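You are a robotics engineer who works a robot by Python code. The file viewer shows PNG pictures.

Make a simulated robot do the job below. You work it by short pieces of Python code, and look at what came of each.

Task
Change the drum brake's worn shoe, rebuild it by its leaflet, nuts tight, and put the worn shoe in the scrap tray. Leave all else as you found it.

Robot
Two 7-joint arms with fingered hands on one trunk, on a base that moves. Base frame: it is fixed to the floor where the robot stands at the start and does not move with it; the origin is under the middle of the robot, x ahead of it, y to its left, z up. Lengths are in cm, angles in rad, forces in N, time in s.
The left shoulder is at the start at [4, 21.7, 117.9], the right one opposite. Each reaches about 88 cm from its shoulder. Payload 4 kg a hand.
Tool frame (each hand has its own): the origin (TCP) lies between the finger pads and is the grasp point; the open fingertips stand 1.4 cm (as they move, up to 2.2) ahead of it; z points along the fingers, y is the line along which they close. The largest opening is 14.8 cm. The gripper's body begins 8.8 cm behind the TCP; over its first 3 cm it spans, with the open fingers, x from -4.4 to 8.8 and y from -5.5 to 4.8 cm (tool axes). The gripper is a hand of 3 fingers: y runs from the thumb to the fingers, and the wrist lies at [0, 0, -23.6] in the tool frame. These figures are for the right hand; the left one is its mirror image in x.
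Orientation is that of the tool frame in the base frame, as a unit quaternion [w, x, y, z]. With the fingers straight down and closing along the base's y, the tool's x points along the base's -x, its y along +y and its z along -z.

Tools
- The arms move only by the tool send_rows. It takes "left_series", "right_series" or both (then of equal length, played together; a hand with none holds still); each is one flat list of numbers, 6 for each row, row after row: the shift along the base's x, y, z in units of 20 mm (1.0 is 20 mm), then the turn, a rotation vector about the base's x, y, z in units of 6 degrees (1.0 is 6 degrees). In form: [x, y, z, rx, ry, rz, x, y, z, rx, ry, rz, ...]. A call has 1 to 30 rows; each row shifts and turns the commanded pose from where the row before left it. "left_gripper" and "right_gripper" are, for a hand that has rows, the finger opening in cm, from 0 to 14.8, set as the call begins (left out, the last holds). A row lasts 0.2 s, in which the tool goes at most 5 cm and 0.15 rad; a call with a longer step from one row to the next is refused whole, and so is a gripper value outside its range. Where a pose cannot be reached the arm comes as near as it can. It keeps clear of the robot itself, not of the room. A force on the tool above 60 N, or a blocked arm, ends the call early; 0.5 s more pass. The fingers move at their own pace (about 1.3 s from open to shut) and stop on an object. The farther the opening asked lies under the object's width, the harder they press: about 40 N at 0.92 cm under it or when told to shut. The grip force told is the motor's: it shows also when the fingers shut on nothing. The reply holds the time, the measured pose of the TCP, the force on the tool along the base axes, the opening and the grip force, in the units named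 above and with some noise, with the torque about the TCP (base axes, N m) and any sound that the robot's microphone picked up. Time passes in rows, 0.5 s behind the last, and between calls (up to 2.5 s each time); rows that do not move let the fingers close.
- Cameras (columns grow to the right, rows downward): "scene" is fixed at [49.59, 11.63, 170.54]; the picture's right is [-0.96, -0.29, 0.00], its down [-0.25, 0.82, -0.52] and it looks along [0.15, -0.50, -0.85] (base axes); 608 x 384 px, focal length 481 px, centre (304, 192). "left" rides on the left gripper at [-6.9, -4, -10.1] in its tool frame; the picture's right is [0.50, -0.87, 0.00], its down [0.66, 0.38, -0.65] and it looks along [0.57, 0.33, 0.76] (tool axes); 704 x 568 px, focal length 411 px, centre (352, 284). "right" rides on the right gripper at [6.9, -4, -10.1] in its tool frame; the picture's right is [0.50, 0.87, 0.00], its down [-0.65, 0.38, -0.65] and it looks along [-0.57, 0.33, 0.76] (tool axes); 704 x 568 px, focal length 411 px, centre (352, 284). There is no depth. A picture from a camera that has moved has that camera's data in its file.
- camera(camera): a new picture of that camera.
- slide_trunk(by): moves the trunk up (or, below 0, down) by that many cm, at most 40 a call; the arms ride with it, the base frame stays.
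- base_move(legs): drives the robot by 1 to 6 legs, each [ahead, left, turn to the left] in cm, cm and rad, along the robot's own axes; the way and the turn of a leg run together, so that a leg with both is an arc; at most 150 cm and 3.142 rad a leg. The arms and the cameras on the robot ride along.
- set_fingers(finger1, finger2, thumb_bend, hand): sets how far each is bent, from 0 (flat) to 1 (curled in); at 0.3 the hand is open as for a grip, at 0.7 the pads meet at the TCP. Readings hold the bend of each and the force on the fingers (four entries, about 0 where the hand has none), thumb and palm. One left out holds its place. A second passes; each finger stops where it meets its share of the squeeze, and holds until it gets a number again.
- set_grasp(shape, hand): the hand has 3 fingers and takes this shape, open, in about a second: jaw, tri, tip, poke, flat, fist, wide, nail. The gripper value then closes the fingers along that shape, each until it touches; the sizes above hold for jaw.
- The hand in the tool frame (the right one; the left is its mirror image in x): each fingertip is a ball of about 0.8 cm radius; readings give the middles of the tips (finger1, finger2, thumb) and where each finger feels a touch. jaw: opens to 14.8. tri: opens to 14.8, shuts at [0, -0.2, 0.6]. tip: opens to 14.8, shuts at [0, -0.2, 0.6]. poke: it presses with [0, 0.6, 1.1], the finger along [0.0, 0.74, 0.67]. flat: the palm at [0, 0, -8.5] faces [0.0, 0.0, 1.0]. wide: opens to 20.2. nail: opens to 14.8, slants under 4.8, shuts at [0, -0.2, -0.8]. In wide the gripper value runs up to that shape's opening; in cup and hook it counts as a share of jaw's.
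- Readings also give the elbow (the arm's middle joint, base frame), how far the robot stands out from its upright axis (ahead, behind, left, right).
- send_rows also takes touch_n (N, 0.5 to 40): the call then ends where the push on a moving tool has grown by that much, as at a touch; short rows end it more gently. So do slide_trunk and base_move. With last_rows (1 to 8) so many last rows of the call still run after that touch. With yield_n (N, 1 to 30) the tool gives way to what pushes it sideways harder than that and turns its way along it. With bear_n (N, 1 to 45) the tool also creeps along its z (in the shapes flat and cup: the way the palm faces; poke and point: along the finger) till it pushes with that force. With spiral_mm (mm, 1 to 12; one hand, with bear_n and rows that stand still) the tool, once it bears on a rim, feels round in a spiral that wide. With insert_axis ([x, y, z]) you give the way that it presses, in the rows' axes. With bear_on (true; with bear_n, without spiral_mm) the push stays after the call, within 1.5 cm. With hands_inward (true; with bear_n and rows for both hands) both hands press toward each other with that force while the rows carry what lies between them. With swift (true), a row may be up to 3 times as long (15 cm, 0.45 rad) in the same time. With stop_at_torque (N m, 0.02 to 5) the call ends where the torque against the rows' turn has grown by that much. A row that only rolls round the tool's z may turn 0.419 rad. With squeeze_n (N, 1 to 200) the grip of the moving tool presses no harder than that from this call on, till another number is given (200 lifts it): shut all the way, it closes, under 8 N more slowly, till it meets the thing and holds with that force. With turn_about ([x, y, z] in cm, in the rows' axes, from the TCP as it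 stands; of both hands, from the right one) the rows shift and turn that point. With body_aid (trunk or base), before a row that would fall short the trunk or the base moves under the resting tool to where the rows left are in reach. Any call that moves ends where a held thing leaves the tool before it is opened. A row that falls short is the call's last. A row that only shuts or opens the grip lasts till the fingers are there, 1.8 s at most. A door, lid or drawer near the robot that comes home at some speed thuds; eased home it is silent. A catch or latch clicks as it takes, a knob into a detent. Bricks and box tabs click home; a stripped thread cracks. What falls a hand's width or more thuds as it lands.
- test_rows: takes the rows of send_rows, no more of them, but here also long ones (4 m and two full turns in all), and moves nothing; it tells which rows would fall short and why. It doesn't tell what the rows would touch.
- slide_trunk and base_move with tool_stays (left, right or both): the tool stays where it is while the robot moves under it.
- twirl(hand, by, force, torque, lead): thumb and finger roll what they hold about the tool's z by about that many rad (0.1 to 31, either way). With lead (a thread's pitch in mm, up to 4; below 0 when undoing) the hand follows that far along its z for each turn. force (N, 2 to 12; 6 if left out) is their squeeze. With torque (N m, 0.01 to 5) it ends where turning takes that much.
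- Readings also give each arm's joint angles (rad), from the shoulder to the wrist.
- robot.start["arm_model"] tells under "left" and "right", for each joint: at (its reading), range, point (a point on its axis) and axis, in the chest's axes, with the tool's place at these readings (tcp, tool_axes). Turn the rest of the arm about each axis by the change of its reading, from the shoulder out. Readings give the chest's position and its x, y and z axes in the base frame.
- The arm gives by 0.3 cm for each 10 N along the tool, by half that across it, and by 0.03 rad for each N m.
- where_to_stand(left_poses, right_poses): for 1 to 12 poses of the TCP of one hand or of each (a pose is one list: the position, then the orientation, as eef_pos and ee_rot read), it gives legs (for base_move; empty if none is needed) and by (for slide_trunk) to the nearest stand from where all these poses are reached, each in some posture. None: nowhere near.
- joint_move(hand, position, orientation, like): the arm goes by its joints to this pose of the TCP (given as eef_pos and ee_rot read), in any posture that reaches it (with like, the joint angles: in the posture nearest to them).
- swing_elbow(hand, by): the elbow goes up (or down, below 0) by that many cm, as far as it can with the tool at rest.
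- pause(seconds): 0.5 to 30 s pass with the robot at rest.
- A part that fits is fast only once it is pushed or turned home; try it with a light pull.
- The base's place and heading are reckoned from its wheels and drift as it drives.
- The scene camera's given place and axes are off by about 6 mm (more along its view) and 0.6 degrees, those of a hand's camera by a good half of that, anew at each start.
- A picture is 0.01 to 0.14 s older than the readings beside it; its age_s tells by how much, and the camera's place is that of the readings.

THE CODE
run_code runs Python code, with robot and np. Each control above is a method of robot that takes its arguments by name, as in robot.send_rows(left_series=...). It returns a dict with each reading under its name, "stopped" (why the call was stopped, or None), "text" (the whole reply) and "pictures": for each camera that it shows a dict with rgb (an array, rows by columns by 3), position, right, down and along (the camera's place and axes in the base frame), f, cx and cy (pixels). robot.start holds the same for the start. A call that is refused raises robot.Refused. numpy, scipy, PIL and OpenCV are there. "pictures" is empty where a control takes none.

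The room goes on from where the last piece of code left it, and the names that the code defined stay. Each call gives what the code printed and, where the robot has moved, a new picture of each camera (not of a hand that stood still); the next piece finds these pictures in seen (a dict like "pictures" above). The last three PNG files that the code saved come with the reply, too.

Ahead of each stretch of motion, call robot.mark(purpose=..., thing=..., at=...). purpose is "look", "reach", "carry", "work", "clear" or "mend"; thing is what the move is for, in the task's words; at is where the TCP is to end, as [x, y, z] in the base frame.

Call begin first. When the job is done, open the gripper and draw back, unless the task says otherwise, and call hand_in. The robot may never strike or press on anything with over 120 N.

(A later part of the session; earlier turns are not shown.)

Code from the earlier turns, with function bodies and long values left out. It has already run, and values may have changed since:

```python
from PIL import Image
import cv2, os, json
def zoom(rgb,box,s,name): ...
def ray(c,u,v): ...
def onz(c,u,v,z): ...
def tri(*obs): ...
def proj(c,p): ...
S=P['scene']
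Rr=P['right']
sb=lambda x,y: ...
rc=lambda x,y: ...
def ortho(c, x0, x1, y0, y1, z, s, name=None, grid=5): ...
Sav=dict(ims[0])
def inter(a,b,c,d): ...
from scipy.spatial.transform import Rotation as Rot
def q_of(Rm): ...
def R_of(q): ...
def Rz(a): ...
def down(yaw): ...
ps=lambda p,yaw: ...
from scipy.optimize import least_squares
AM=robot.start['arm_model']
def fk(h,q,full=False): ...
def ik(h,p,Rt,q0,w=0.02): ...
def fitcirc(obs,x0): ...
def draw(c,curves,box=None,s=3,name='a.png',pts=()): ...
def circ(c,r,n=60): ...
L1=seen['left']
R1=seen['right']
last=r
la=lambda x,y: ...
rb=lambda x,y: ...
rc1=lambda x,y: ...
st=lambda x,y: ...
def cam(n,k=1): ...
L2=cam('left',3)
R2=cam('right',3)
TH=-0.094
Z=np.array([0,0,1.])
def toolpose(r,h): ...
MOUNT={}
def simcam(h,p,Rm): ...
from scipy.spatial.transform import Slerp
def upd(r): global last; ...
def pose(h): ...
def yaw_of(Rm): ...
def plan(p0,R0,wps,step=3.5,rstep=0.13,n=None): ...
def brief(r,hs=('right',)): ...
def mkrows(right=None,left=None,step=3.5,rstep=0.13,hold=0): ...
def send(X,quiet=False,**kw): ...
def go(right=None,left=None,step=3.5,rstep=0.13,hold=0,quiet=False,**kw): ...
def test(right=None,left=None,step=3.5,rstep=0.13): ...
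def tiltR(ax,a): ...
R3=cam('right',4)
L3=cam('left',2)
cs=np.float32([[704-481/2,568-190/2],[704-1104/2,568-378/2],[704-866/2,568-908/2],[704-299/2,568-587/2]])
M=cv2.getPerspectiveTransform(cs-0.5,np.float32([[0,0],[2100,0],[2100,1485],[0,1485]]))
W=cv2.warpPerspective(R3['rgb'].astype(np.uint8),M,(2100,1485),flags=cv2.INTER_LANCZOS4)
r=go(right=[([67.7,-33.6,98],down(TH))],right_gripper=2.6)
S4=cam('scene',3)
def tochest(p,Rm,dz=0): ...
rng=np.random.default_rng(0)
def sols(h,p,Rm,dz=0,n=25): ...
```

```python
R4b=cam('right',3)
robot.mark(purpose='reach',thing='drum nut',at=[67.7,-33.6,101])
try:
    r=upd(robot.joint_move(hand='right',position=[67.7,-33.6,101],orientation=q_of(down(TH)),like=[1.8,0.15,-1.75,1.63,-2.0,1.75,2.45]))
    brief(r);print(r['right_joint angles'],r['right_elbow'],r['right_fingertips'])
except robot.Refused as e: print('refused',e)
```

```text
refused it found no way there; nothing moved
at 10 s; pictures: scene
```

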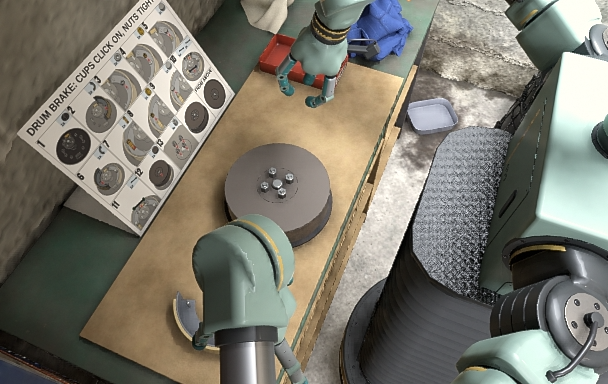

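```python
def world(h,q):
    C=np.array(last['chest axes']).T;c=np.array(last['chest position'])
    p,Rm,pts=fk(h,q,True);return c+C@p,C@Rm,[c+C@a for a in pts]
q0=np.array(last['right_joint angles']);p0=world('right',q0)[0]
goal=np.array([67.7,-33.6,101])
def evalq(q1,N=13):
    Ps=np.array([world('right',q0+(q1-q0)*t)[0] for t in np.linspace(0,1,N)])
    a,b=Ps[0],Ps[-1];t=np.clip((Ps-a)@(b-a)/((b-a)@(b-a)),0,1)
    dev=np.linalg.norm(Ps-(a+np.outer(t,b-a)),axis=1).max()
    return Ps,dev,min(a[2],b[2])-Ps[:,2].min()
from scipy.optimize import minimize
rg=np.array(AM['right']['range'])
def cost(q1):
    Ps,dev,sink=evalq(q1,9);p,Rm,pts=world('right',q1)
    ang=np.linalg.norm(Rot.from_matrix(Rm@down(TH).T).as_rotvec())
    return np.linalg.norm(np.diff(Ps,axis=0),axis=1).sum()+np.linalg.norm(p-goal)+12*ang+2*max(0,dev-16)**2+2*max(0,sink-2)**2+max(0,101-p[2])**2+100*max(0,0.9-q1[0])**2
best=[]
for x0 in ([1.5,1.2,-1.5,2.2,-2,1.7,2.4],[1.0,1.3,-1.,2.4,-2,1.5,2.4],[1.8,0.6,-1.6,2.1,-2,1.7,2.4]):
    s=minimize(cost,x0,bounds=[(a+.12,b-.12) for a,b in rg[:1]]+[(-.2,1.25)]+[(a+.12,b-.12) for a,b in rg[2:]],method='L-BFGS-B',options=dict(maxiter=60))
    Ps,dev,sink=evalq(s.x);p,Rm,pts=world('right',s.x)
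    print(round(s.fun,1),s.x,round(dev,1),round(sink,1),p,Rm[:,2],yaw_of(Rm),pts[3]);print(Ps[::2]);best.append((s.fun,s.x))
```

```text
86.7 [ 0.81  1.25 -0.19  2.39 -1.65  1.53  2.22] 16.2 0.0 [ 54.67 -56.35 113.48] [ 0.41  0.65 -0.64] 0.10826490688288741 [ 30.57 -89.14 112.05]
[[ 66.64 -48.54 105.61]
 [ 65.48 -60.39 111.21]
 [ 61.34 -68.74 114.33]
 [ 57.18 -72.29 114.25]
 [ 55.14 -70.76 112.66]
 [ 55.02 -64.9  112.03]
 [ 54.67 -56.35 113.48]]
86.7 [ 0.81  1.25 -0.19  2.39 -1.65  1.53  2.22] 16.2 0.0 [ 54.67 -56.35 113.48] [ 0.41  0.65 -0.64] 0.10825697664560821 [ 30.57 -89.14 112.05]
[[ 66.64 -48.54 105.61]
 [ 65.48 -60.39 111.21]
 [ 61.34 -68.74 114.33]
 [ 57.18 -72.29 114.25]
 [ 55.14 -70.76 112.66]
 [ 55.02 -64.9  112.03]
 [ 54.67 -56.35 113.48]]
65.4 [ 0.88  0.96 -1.27  2.39  0.23 -0.58  0.55] 14.8 0.0 [ 65.61 -40.77 100.98] [ 0.66  0.73 -0.17] 0.6097219837666702 [ 38.96 -83.62 103.93]
[[ 66.64 -48.54 105.61]
 [ 63.18 -58.15 105.94]
 [ 60.05 -61.53 106.56]
 [ 60.34 -61.13 108.12]
 [ 63.23 -59.12 108.78]
 [ 66.42 -52.64 106.27]
 [ 65.61 -40.77 100.98]]
at 10 s; pictures: none, as the robot has not moved
```

```python
def cost(q1):
    Ps,dev,sink=evalq(q1,9);p,Rm,pts=world('right',q1)
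    ang=np.linalg.norm(Rot.from_matrix(Rm@down(TH).T).as_rotvec())
    return np.linalg.norm(np.diff(Ps,axis=0),axis=1).sum()+np.linalg.norm(p-goal)+100*ang**2+2*max(0,dev-15)**2+2*max(0,sink-2)**2+max(0,101-p[2])**2+100*max(0,1.0-q1[0])**2
for x0 in ([1.5,1.2,-1.5,2.2,-2,1.7,2.4],):
    s=minimize(cost,x0,bounds=[(a+.12,b-.12) for a,b in rg[:1]]+[(-.2,1.2)]+[(a+.12,b-.12) for a,b in rg[2:]],method='L-BFGS-B',options=dict(maxiter=80))
    Ps,dev,sink=evalq(s.x);p,Rm,pts=world('right',s.x)
    print(round(s.fun,1),s.x,round(dev,1),round(sink,1),p,Rm[:,2],yaw_of(Rm),pts[3]);print(Ps[::2])
qv=s.x;pv=p;Rv=Rm
q=qv.copy()
for t in np.linspace(0,1,6):
    Rt=Slerp([0,1],Rot.from_matrix([Rv,down(TH)]))(t).as_matrix()
    q,e=ik('right',*tochest(pv+(goal-pv)*t,Rt),q);print(q,round(e,2))
```

```text
99.4 [ 1.24  1.2  -0.52  2.39 -2.14  2.56  1.8 ] 15.5 0.0 [ 47.9  -64.93 108.88] [ 0.1   0.15 -0.98] -0.08662701512498366 [ 34.53 -88.52 115.83]
[[ 66.64 -48.54 105.61]
 [ 64.06 -64.6  112.77]
 [ 56.5  -75.3  116.05]
 [ 49.57 -79.16 114.08]
 [ 46.73 -77.01 110.17]
 [ 47.11 -71.25 108.08]
 [ 47.9  -64.93 108.88]]
[ 1.24  1.2  -0.52  2.39 -2.14  2.56  1.8 ] 0.0
[ 1.34  0.93 -0.72  2.38 -2.3   2.62  1.97] 0.0
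[ 1.39  0.7  -0.89  2.28 -2.43  2.63  2.07] 0.0
[ 1.42  0.5  -1.03  2.12 -2.54  2.6   2.11] 0.0
[ 1.44  0.31 -1.13  1.9  -2.6   2.55  2.1 ] 0.0
[ 1.46  0.11 -1.21  1.61 -2.64  2.49  2.05] 0.0
at 10 s; pictures: none, as the robot has not moved
```

```python
robot.mark(purpose='mend',thing='right arm posture',at=[48.5,-65,107.5])
try:
    r=upd(robot.joint_move(hand='right',position=[48.5,-65,107.5],orientation=q_of(Rv),like=[1.4,1.2,-0.7,2.39,-1.95,2.3,1.9]))
    brief(r);print(r['right_joint angles'],r['right_elbow'],r['right_fingertips'])
    test(right=[([67.7,-33.6,98],down(TH))])
except robot.Refused as e: print('refused',e)
```

```text
t=15.4 stop=None
 right p=[48.45, -65.21, 107.41] yaw=-0.087 z=[0.103, 0.157, -0.982] F=[-0.7, -1.6, -0.9] T=[0.01, 0.01, 0.01] w=2.48 gf=0.0 ff=[0.0, 0.0, 0.0, 0.0, 0.0, 0.1]
[1.333, 1.271, -0.714, 2.405, -2.016, 2.34, 1.901] [32.63, -89.22, 117.23] [[1.84, 1.13, 0.62], [-1.81, 1.06, 0.59], [0.04, -2.11, 0.6]]
every row is in reach
right fingertips at the last pose, as now bent (base frame): [[66.1, -32.1, 97.5], [69.7, -32.5, 97.5], [67.6, -35.5, 97.5]]
at 15 s; pictures: scene, right
```

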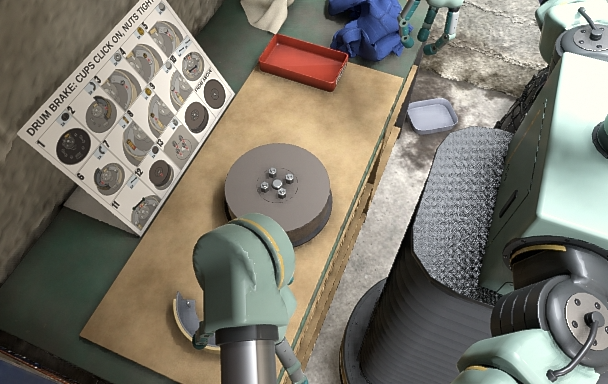

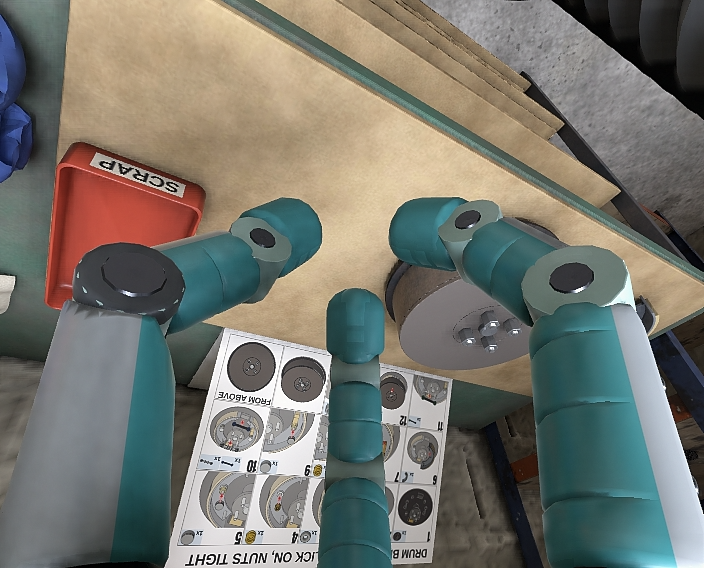

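```python
R5=cam('right',2)
robot.mark(purpose='reach',thing='drum nut',at=[67.7,-33.6,97])
r=go(right=[([67.7,-33.6,97],down(TH))]);print(r['right_joint angles'],r['right_elbow'])
R6=cam('right',3);S6=cam('scene',3)
zoom(S6['rgb'],(220,110,340,220),8,'a.png')
```

```text
t=18.6 stop=None
 right p=[67.7, -33.58, 96.9] yaw=-0.096 z=[-0.002, -0.004, -1.0] F=[0.2, -0.1, -0.6] T=[0.0, -0.04, 0.02] w=2.48 gf=0.1 ff=[0.0, 0.1, 0.1, 0.1, 0.0, 0.1]
  >> right joints allow a turn about the tool's z of: [1.047, -5.411]
[1.478, 0.14, -1.349, 1.634, -2.454, 2.239, 2.243] [59.05, -59.5, 115.19]
at 19 s; pictures: scene, right, a.png
```

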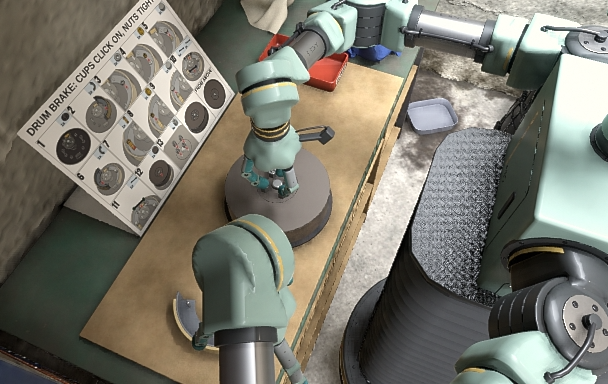

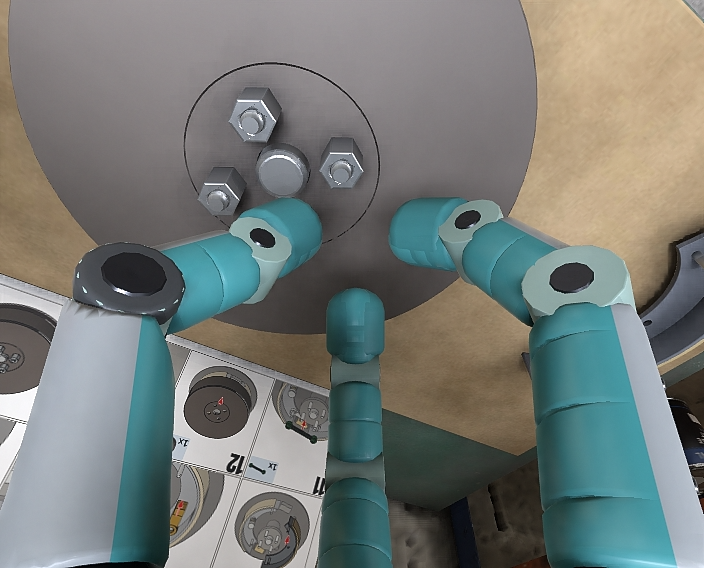

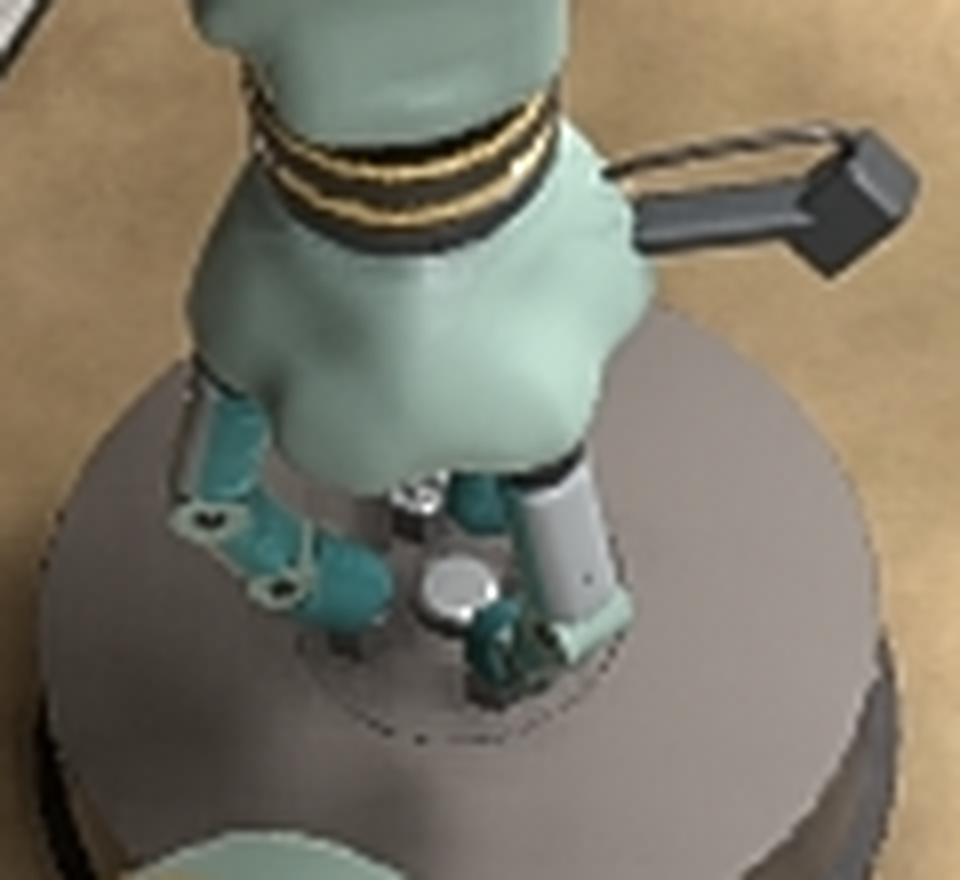

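```python
def toolray(h,u,v,M=None):
    t,Rc=(M or MOUNT)[h];d=Rc@np.array([(u-352)/411.3,(v-284)/411.3,1]);return t,d/np.linalg.norm(d)
def onplane(o,d,n,k): return o+d*(k-o@n)/(d@n)
for u,v in [(262,238),(133,272)]:
    print('thumb',onplane(*toolray('right',u,v),np.array([1.,0,0]),0.95))
n1=np.array([0.5,-0.866,0]);r1=np.array([0.866,0.5,0])
for u,v in [(467,219),(571,278)]:
    p=onplane(*toolray('right',u,v),n1,0.95);print('f1',p@r1,p[2])
def tile(items,name,cols=2):
    ims=[]
    for c,box,s in items:
        im=Image.fromarray(np.asarray(c['rgb']).astype(np.uint8)).crop(box);ims.append(im.resize((int(im.width*s),int(im.height*s)),Image.BICUBIC))
    w=max(i.width for i in ims);hh=max(i.height for i in ims)
    out=Image.new('RGB',(w*cols,hh*((len(ims)+cols-1)//cols)))
    for k,i in enumerate(ims): out.paste(i,((k%cols)*w,(k//cols)*hh))
    out.save(name)
zoom(R6['rgb'],(180,60,390,240),5,'a.png')
zoom(R4b['rgb'],(480,100,640,230),6,'b.png')
zoom(R5['rgb'],(445,295,535,365),10,'c.png')
```

```text
thumb [ 0.95 -2.95 -2.09]
thumb [ 0.95 -4.91 -4.57]
f1 3.709112823477623 -1.8602307945587615
f1 4.936885711305692 -4.7353414994386664
at 19 s; pictures: a.png, b.png, c.png
```

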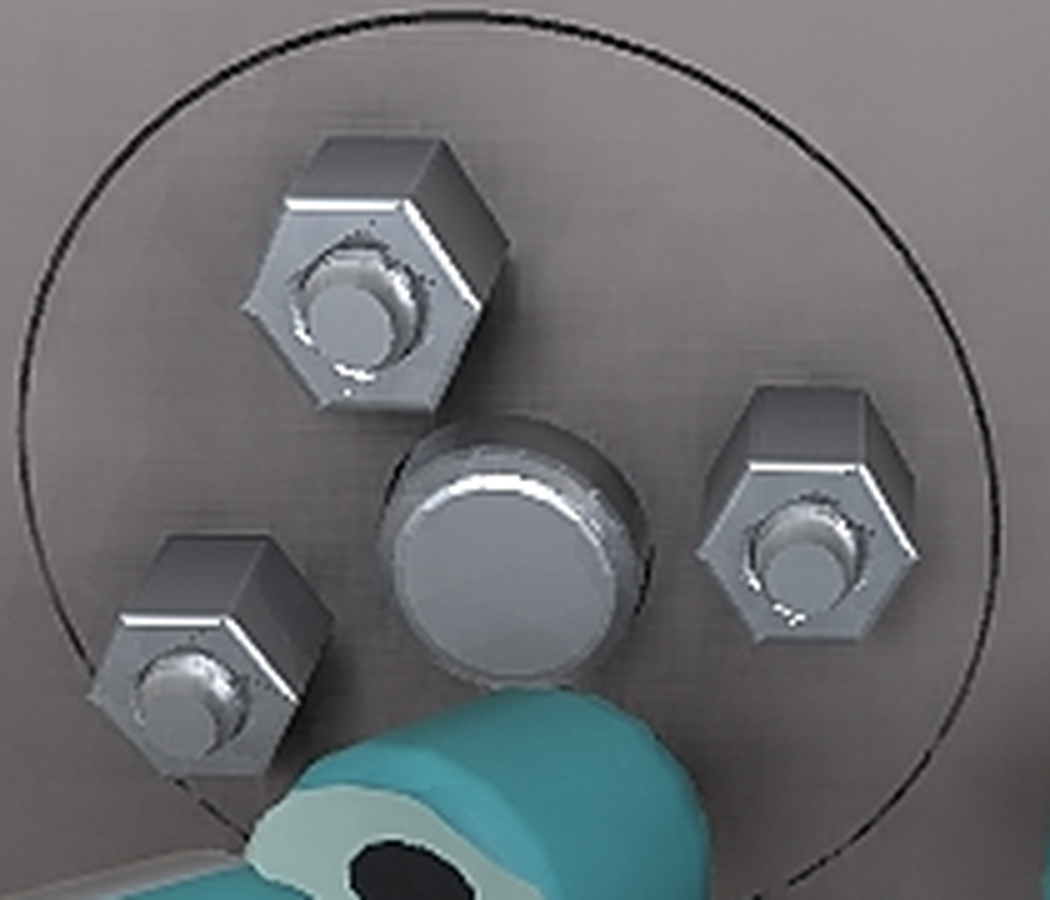

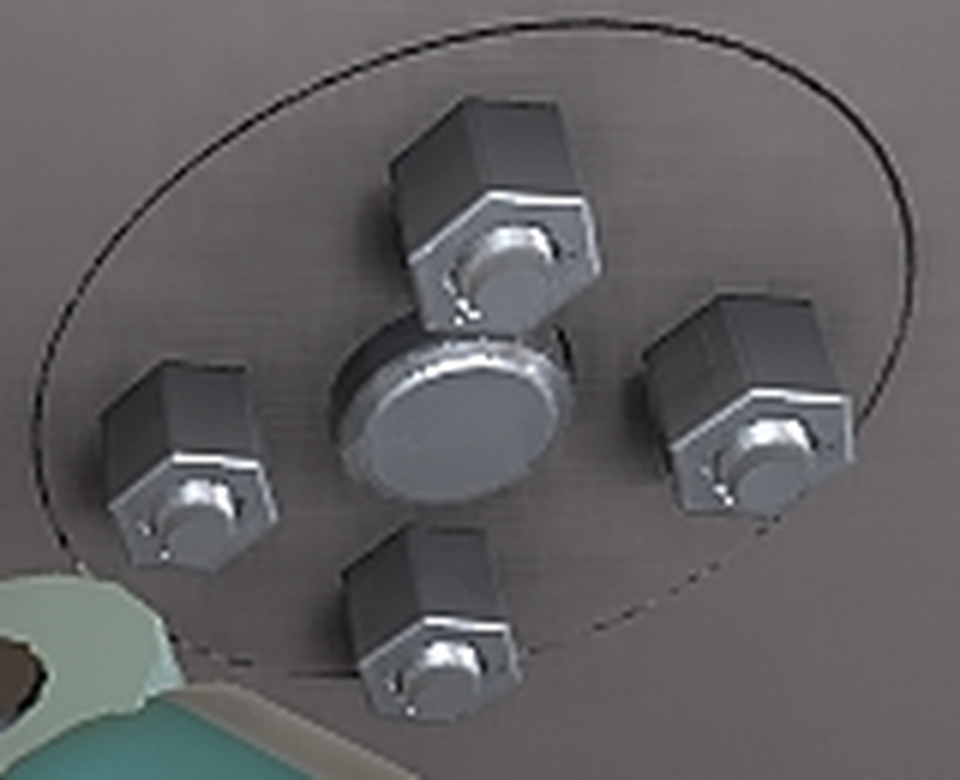

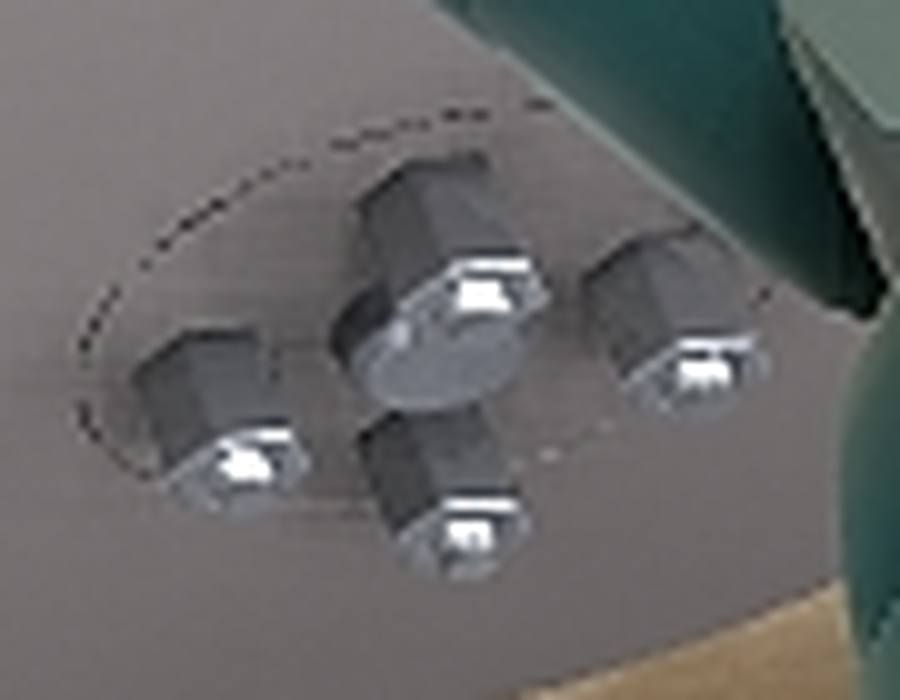

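```python
for c,n in [(Rr,'right'),(R1,'right'),(R2,'right'),(R3,'right'),(R4b,'right'),(R5,'right'),(R6,'right'),(L1,'left'),(L2,'left'),(L3,'left'),(S,'scene'),(Sav,'scene'),(S4,'scene'),(S6,'scene')]: c['name']=n
Rr['pre']=True
NOM={}
for h,sg in (('right',1),('left',-1)):
    NOM[h]=MOUNT[h]
OBS=[]  # (cam, point name, u, v, sigma px)
def add(c,box,s,sig=0.5,**pts):
    for k,(x,y) in pts.items(): OBS.append((c,k,x/s+box[0],y/s+box[1],sig))
add(R6,(180,60),5,nNR=(362.3,307),sNR=(350,326),nNL=(807.5,555.5),sNL=(806,579),nFR=(193.5,697),sFR=(177,725),hub=(506,586),b1=(757,386),b2=(861,387),t1=(750,465),t2=(861,465))
add(R4b,(480,100),6,nNR=(506.5,266),sNR=(510,285),nNL=(763.5,455.5),sNL=(770,478),nFR=(194.5,515),sFR=(197,534),nFL=(440,672),sFL=(445,693),hub=(453,431),b1=(720,293),b2=(812,298),t1=(756,391),t2=(851,396))
add(R5,(445,295),10,0.7,nNR=(471,303),nNL=(696,376),nFR=(236,474),nFL=(463,534),hub=(443,362))
add(R2,(540,320),10,0.7,nFR=(398,575),hub=(622,478))
add(Rr,(170,325),11,0.7,nNR=(363,343),nFR=(215,541),nNL=(726,489),nFL=(566,672),hub=(493,452))
add(L2,(240,0),7,nFR=(559,198),nFL=(221,427),nNR=(765,590),nNL=(443,786),hub=(503,490),sFR=(553,207),sFL=(211,436),sNR=(765,604),sNL=(438,800))
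add(S4,(220,90),7,0.5,nFR=(367,565),nNR=(486,606),nFL=(312,667),nNL=(434,710),hub=(402,654))
cand=[(R3,'lTL',463.5,473),(R3,'lTR',152,379),(R3,'lBR',271,114),(R3,'lBL',554.5,274.5),(R4b,'lBR',157,146),(R4b,'lBL',488,309),(R4b,'lTL',408,541),(R5,'lBR',224,328),(R5,'lBL',453,379),(R2,'lBR',309,351),(R2,'lBL',532,433),(Rr,'lBL',268.7,432.7),(Sav,'lTL',16.9,134),(Sav,'lBL',140.9,236.9),(Sav,'lBR',235.1,93.3),(R6,'mFL',519,455),(Sav,'mFL',80,336),(L3,'mNL',278,151),(Rr,'mNL',529,373),(L3,'bNL',241,172),(Rr,'bNL',546,376),(R5,'mNL',703,282)]
def checkpts(cand,name='a.png',w=10,s=10,cols=6):
    out=Image.new('RGB',(cols*(2*w*s+4),((len(cand)+cols-1)//cols)*(2*w*s+4)))
    for i,(c,k,u,v) in enumerate(cand):
        x0,y0=int(round(u))-w,int(round(v))-w
        im=np.array(Image.fromarray(np.asarray(c['rgb']).astype(np.uint8)).crop((x0,y0,x0+2*w,y0+2*w)).resize((2*w*s,2*w*s),Image.BICUBIC))
        cv2.drawMarker(im,(int((u-x0)*s),int((v-y0)*s)),(255,0,0),cv2.MARKER_CROSS,14,1);cv2.putText(im,'%d %s'%(i,k),(3,14),0,.5,(255,255,0),1)
        out.paste(Image.fromarray(im),((i%cols)*(2*w*s+4),(i//cols)*(2*w*s+4)))
    out.save(name)
checkpts(cand)
```

```text
at 19 s; pictures: a.png
```

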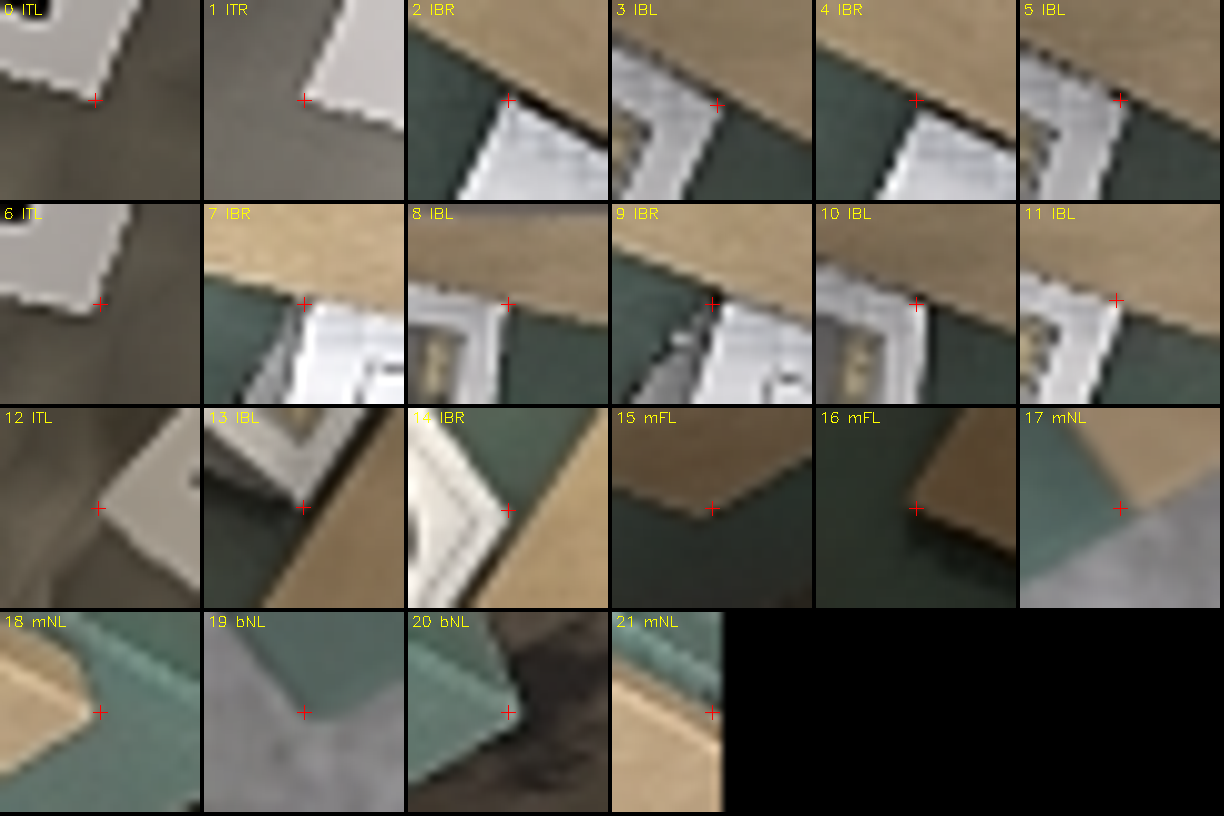

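```python
fix={0:(0,0),1:(0,0),2:(0,0),3:(.5,.3),4:(.4,.7),5:(.6,.6),6:(-.8,1.2),7:(.4,-.4),8:(-.3,0),9:(1.2,-.3),10:(1.4,.3),11:(.7,.2),12:(0,0),13:(0,.3),14:(.3,.5),15:(-.8,1.2),16:(-1,-.3),17:(2.2,.5),18:(0,0),19:(1.5,1.8),20:(1.6,.4)}
for i,(du,dv) in fix.items():
    c,k,u,v=cand[i];OBS.append((c,k,u+du,v+dv,0.8))
def Rcam(c): 
    W=np.stack([c['right'],c['down'],c['along']],1);u,s,vt=np.linalg.svd(W);return u@vt
CAL={n:np.zeros(6) for n in ('right','left','scene')}
def corr(c,x=None,dv=None):
    x=CAL[c['name']] if x is None else x
    W=Rcam(c);p=np.array(c['position'])+W@x[:3];W=W@Rot.from_rotvec(x[3:]).as_matrix()
    if dv is not None: p=p+dv[:3];W=Rot.from_rotvec(dv[3:]).as_matrix()@W
    d=dict(c);d.update(position=p,right=W[:,0],down=W[:,1],along=W[:,2]);return d
PT={};EXTRA=[];TOBS=[]
def BA(show=True):
    names=sorted({o[1] for o in OBS});views=[]
    for o in OBS:
        if not any(o[0] is v for v in views): views.append(o[0])
    for k in names:
        if k not in PT:
            ob=[(corr(o[0]),o[2],o[3]) for o in OBS if o[1]==k]
            PT[k]=tri(*ob)[0] if len(ob)>1 else onz(*ob[0],90)
    nv=len(views);idx=[[i for i,o in enumerate(OBS) if o[0] is v] for v in views]
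    x0=np.r_[CAL['right'],CAL['left'],CAL['scene'],np.zeros(3),np.zeros(6*nv),np.concatenate([PT[k] for k in names])]
    pi=np.array([names.index(o[1]) for o in OBS]);uv=np.array([o[2:4] for o in OBS]);sg=np.array([o[4] for o in OBS])
    def f(x,det=False):
        cal=dict(right=x[:6],left=x[6:12],scene=x[12:18]);Pp=x[21+6*nv:].reshape(-1,3);res=np.zeros((len(OBS),2))
        for j,v in enumerate(views):
            c=corr(v,cal[v['name']],x[21+6*j:27+6*j] if v['name']!='scene' else None)
            if v.get('pre'):
                Q=Rz(x[20]);c['position']=Q@c['position']+[x[18],x[19],0]
                for k in ('right','down','along'): c[k]=Q@c[k]
            res[idx[j]]=proj(c,Pp[pi[idx[j]]])-uv[idx[j]]
        if det: return res
        pr=np.r_[x[:3]/.3,x[3:6]/.006,x[6:9]/.3,x[9:12]/.006,x[12:15]/.8,x[15:18]/.012,x[18:20]/1.0,x[20]/.01,(x[21:21+6*nv].reshape(-1,6)/np.array([.03]*3+[.001]*3)).ravel()]
        Pd=dict(zip(names,Pp))
        ex=[e(Pd,cal) for e in EXTRA]
        return np.r_[(res/sg[:,None]).ravel(),pr,np.concatenate([np.atleast_1d(a) for a in ex]) if ex else [],(x[21+6*nv:]-x0[21+6*nv:])/50]
    s=least_squares(f,x0,x_scale='jac');x=s.x
    CAL.update(right=x[:6],left=x[6:12],scene=x[12:18])
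    PT.update(zip(names,x[21+6*nv:].reshape(-1,3)))
    sd=np.sqrt(np.diag(np.linalg.inv(s.jac.T@s.jac)))
    if show:
        res=f(x,True);print('cost',round(s.cost,1),'n',len(OBS),'drift',x[18:21])
        for i,n in enumerate(('right','left','scene')): print(n,x[6*i:6*i+3],np.degrees(x[6*i+3:6*i+6]),'sd',sd[6*i:6*i+3],np.degrees(sd[6*i+3:6*i+6]))
        for j,k in enumerate(names): 
            if show==True or k in show: print(k,PT[k],sd[21+6*nv+3*j:24+6*nv+3*j])
        for o,e in zip(OBS,res):
            if np.linalg.norm(e)>2.5*o[4]: print('  big',o[0]['name'],o[0]['position'],o[1],e)
BA()
```

```text
cost 15.6 n 71 drift [ 0.03 -0.73  0.  ]
right [-0.2  -0.43  0.19] [ 0.04 -0.08 -0.08] sd [0.2  0.17 0.15] [0.15 0.12 0.15]
left [-0.32  0.01 -0.03] [ 0.16 -0.22 -0.12] sd [0.21 0.2  0.21] [0.3  0.28 0.27]
scene [ 0.51 -0.7   0.5 ] [0.08 0.46 0.47] sd [0.54 0.49 0.54] [0.29 0.34 0.19]
b1 [ 66.42 -35.23  90.31] [0.18 0.21 0.18]
b2 [ 66.06 -34.47  90.34] [0.18 0.21 0.19]
bNL [58.91  8.27 81.89] [0.21 0.3  0.33]
hub [ 68.56 -36.54  90.97] [0.18 0.21 0.17]
lBL [ 93.05 -21.38  82.54] [0.26 0.25 0.26]
lBR [ 88.5  -63.13  82.54] [0.26 0.23 0.25]
lTL [107.9  -23.07 108.48] [0.32 0.26 0.23]
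lTR [233.09 -78.06  89.79] [49.24  5.08  7.1 ]
mFL [94.51 -0.15 83.21] [0.29 0.31 0.28]
mNL [58.78  3.79 83.05] [0.2  0.26 0.3 ]
nFL [ 70.55 -34.93  91.8 ] [0.18 0.21 0.18]
nFR [ 70.15 -38.56  91.78] [0.18 0.21 0.17]
nNL [ 66.92 -34.53  91.79] [0.18 0.21 0.17]
nNR [ 66.52 -38.17  91.79] [0.18 0.21 0.16]
sFL [ 70.56 -34.9   92.1 ] [0.18 0.21 0.19]
sFR [ 70.16 -38.57  92.17] [0.18 0.21 0.17]
sNL [ 66.93 -34.52  92.15] [0.18 0.21 0.17]
sNR [ 66.52 -38.18  92.14] [0.18 0.21 0.16]
t1 [ 66.42 -35.21  91.83] [0.18 0.21 0.18]
t2 [ 66.05 -34.46  91.85] [0.18 0.21 0.18]
at 19 s; pictures: none, as the robot has not moved
```

```python
def sphere_outline(c,p,rad):
    d=p-c['position'];L=np.linalg.norm(d);d/=L;a=np.cross(d,[0.3,0.2,1]);a/=np.linalg.norm(a);b=np.cross(d,a)
    t=np.linspace(0,2*np.pi,50);k=rad*np.sqrt(1-rad**2/L**2)
    return p-d*rad**2/L+k*(np.outer(np.cos(t),a)+np.outer(np.sin(t),b))
def tips(h,r=None):
    r=r or last;p,Rm=toolpose(r,h);return np.array([p+Rm@np.array(t) for t in r[h+'_fingertips']])
c=corr(R6)
draw(c,[sphere_outline(c,t,0.8) for t in tips('right')]+[sphere_outline(R6,t,0.8) for t in tips('right')],(220,170,500,400),4.5,'a.png')
p,Rm=pose('right');print(Rm.T@(R6['position']-p),Rm.T@Rcam(R6))
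for k in range(3):
    c=robot.camera(camera='right')['pictures']['right'];print(c['position'].tolist(),c['along'].tolist())
```

```text
[  6.94  -3.9  -10.16] [[ 0.5  -0.65 -0.57]
 [ 0.87  0.38  0.33]
 [ 0.   -0.65  0.76]]
[60.44, -36.76, 107.09] [0.5934, 0.2687, -0.7586]
[60.44, -36.76, 107.09] [0.5934, 0.2687, -0.7586]
[60.44, -36.76, 107.09] [0.5934, 0.2687, -0.7586]
at 19 s; pictures: a.png
```

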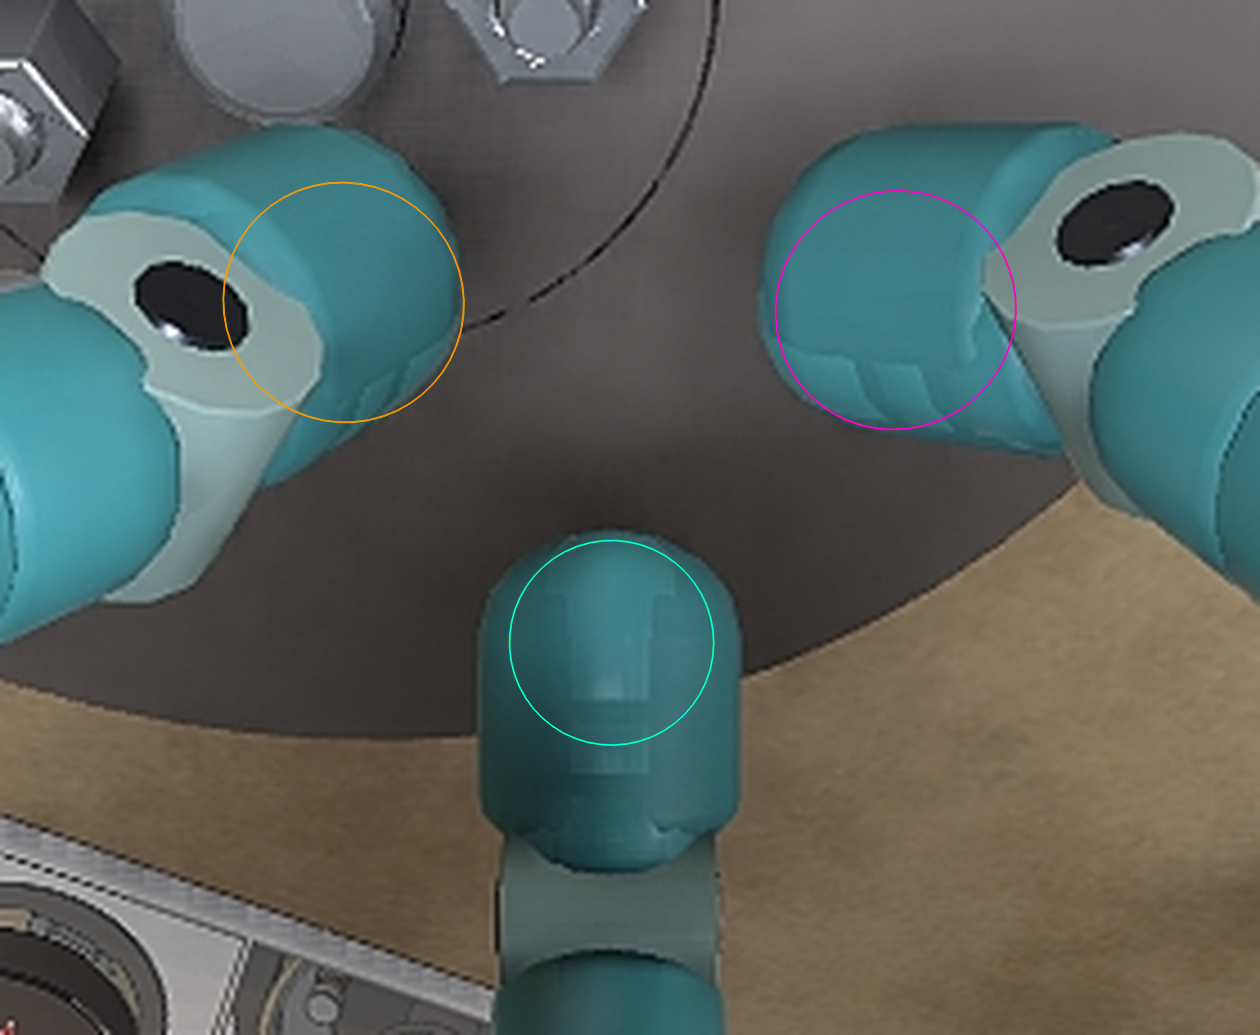

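```python
NOM={'right':(np.array([6.9,-3.97,-10.12]),None)}
_cam=cam
def cam(n,k=2):
    c=_cam(n,k);c['name']=n;return c
robot.mark(purpose='reach',thing='drum nut',at=[66.92,-34.53,92.05])
r=go(right=[([66.92,-34.53,93.5],down(TH-0.17))],right_gripper=2.05,hold=1)
print(r['right_fingertips'])
R7=cam('right');c=corr(R7)
def hexa(p,a0,rad=0.866): a=a0+np.arange(7)*np.pi/3;return np.array(p)+rad*np.stack([np.cos(a),np.sin(a),0*a],1)
draw(c,[hexa(PT[k],TH) for k in ('nNL','nNR','nFL','nFR')]+[sphere_outline(c,t,0.8) for t in tips('right')],(200,90,480,370),4,'a.png');
```

```text
t=19.6 stop=None
 right p=[66.82, -34.24, 93.41] yaw=-0.263 z=[0.003, -0.004, -1.0] F=[0.3, 0.6, 0.0] T=[0.02, -0.01, 0.0] w=2.03 gf=0.1 ff=[0.0, 0.1, 0.1, 0.0, 0.1, 0.0]
  >> right joints allow a turn about the tool's z of: [0.698, -5.76]
[[1.64, 0.9, 0.63], [-1.59, 0.98, 0.53], [0.05, -1.83, 0.55]]
at 20 s; pictures: scene, right, a.png
```

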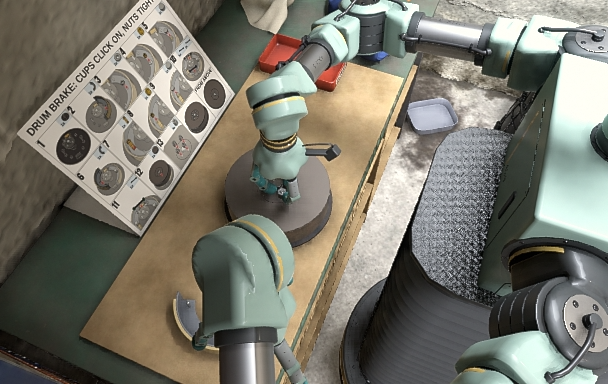

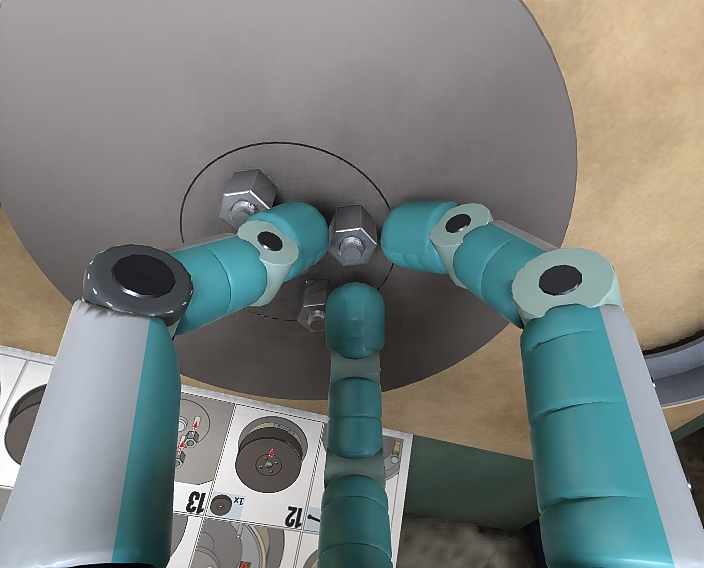

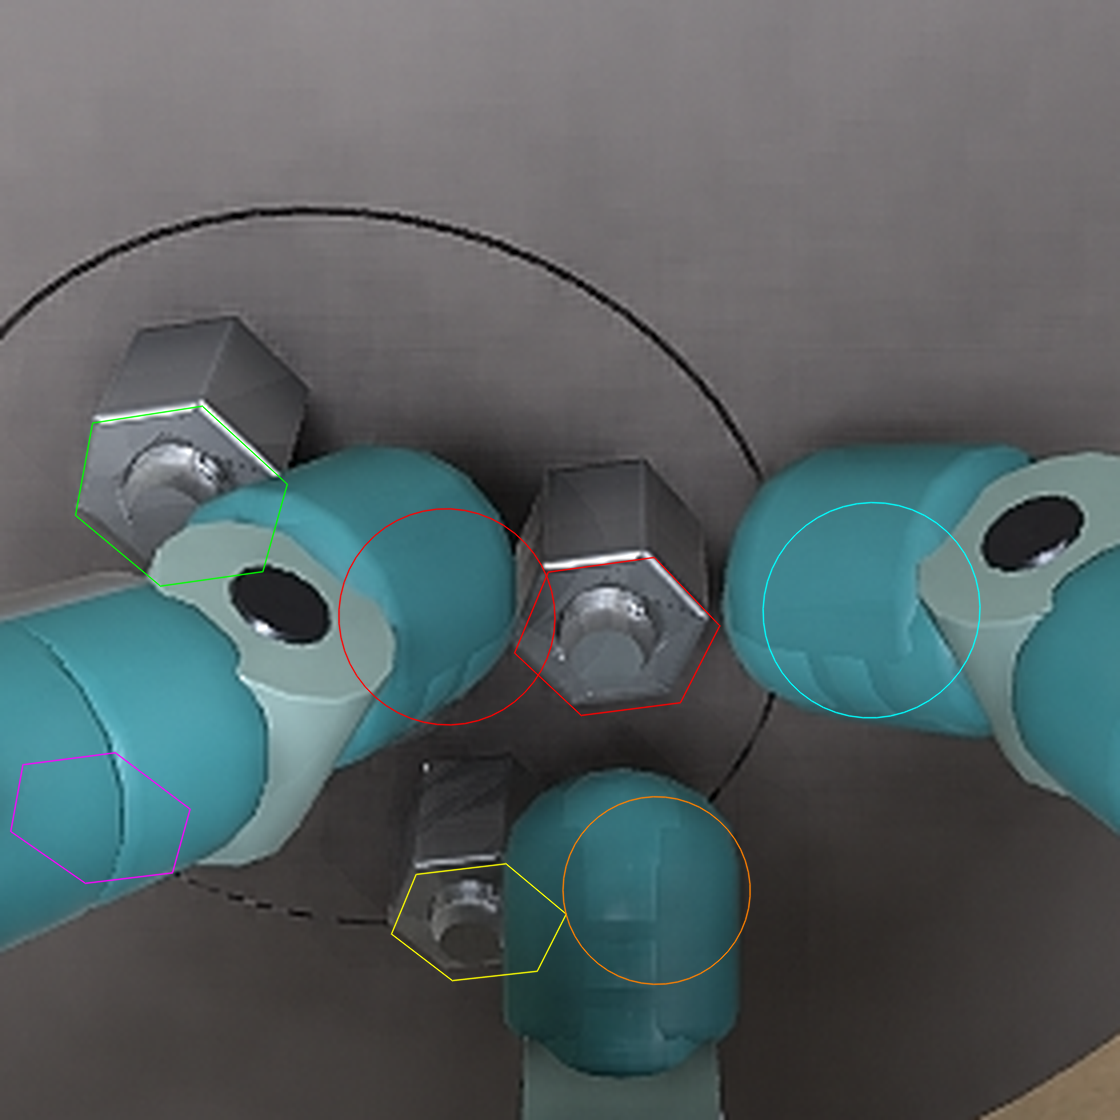

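```python
def nominal(sg):
    th=np.arctan2(0.654,0.756);rad=np.array([sg*0.8660,-0.5,0])
    al=-rad*np.sin(th)+Z*np.cos(th);dn=-rad*np.cos(th)-Z*np.sin(th);rt=np.cross(dn,al)
    return np.array([sg*6.9,-3.98,-10.12]),np.stack([rt,dn,al],1)
NOM={'right':nominal(1),'left':nominal(-1)}
print(NOM)
def campose(c):
    t,Rc=NOM[c['name']];Rm=Rcam(c)@Rc.T;return np.array(c['position'])-Rm@t,Rm
for c in (R6,R7,cam('right',1),L3,L2):
    p,Rm=campose(c);print(p,round(yaw_of(Rm),4),Rm[:,2].round(4).tolist())
def pose(h): return campose(cam(h,1))
def tips(h,c=None,r=None):
    p,Rm=campose(c) if c else pose(h);return np.array([p+Rm@np.array(t) for t in (r or last)[h+'_fingertips']])
print(robot.test_rows(right_series=[0]*6)['text'])
```

```text
{'right': (array([  6.9 ,  -3.98, -10.12]), array([[ 0.5 , -0.65, -0.57],
       [ 0.87,  0.38,  0.33],
       [ 0.  , -0.65,  0.76]])), 'left': (array([ -6.9 ,  -3.98, -10.12]), array([[ 0.5 ,  0.65,  0.57],
       [-0.87,  0.38,  0.33],
       [ 0.  , -0.65,  0.76]]))}
[ 67.67 -33.5   96.94] -0.0941 [-0.0018, -0.0049, -1.0]
[ 66.94 -34.36  93.21] -0.2616 [0.0016, -0.0048, -1.0]
[ 66.94 -34.36  93.21] -0.2616 [0.0016, -0.0048, -1.0]
[ 59.72  -4.59 105.15] -0.0947 [-0.0016, 0.0009, -1.0]
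[ 66.01 -38.61 110.83] -0.0972 [-0.0029, 0.003, -1.0]
every row is in reach
right fingertips at the last pose, as now bent (base frame): [[65.7, -33.1, 93.1], [68.8, -33.9, 93.1], [66.5, -36.1, 93.1]]
at 20 s; pictures: scene
```

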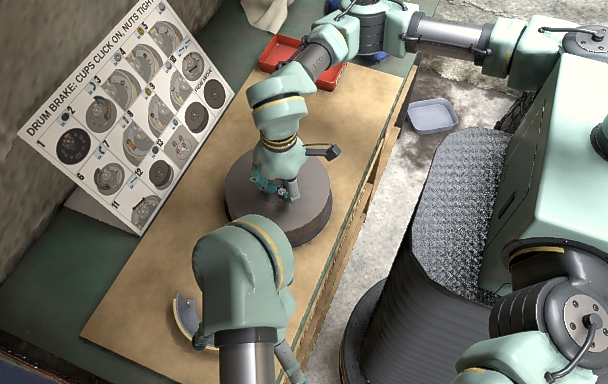

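```python
def look(h='right',box=(230,130,480,380),s=4,name='a.png',curves=(),pts=(),k=2,tipsOn=False):
    c=cam(h,k);cc=corr(c);p,Rm=campose(c);print('settled',h,p,round(yaw_of(Rm),3),Rm[:,2].round(3).tolist())
    cv=list(curves)+([sphere_outline(cc,t,0.8) for t in tips(h,c)] if tipsOn else [])
    draw(cc,cv,box,s,name,pts);return c
r=go(right=[([66.92,-34.53,92.05],down(TH-0.17))],step=0.5,touch_n=4)
R8=look(curves=[hexa(PT[k],TH) for k in ('nNL','nNR','nFL')],tipsOn=True)
```

```text
t=20.9 stop=None
 right p=[66.98, -34.56, 92.56] yaw=-0.263 z=[-0.003, 0.004, -1.0] F=[0.7, 0.5, 1.0] T=[-0.02, 0.03, -0.02] w=2.07 gf=0.0 ff=[0.0, 0.1, 0.0, 0.0, 0.1, 0.0]
  >> right joints allow a turn about the tool's z of: [0.698, -5.76]
settled right [ 67.05 -34.55  92.52] -0.26 [-0.002, 0.003, -1.0]
at 21 s; pictures: scene, right, a.png
```

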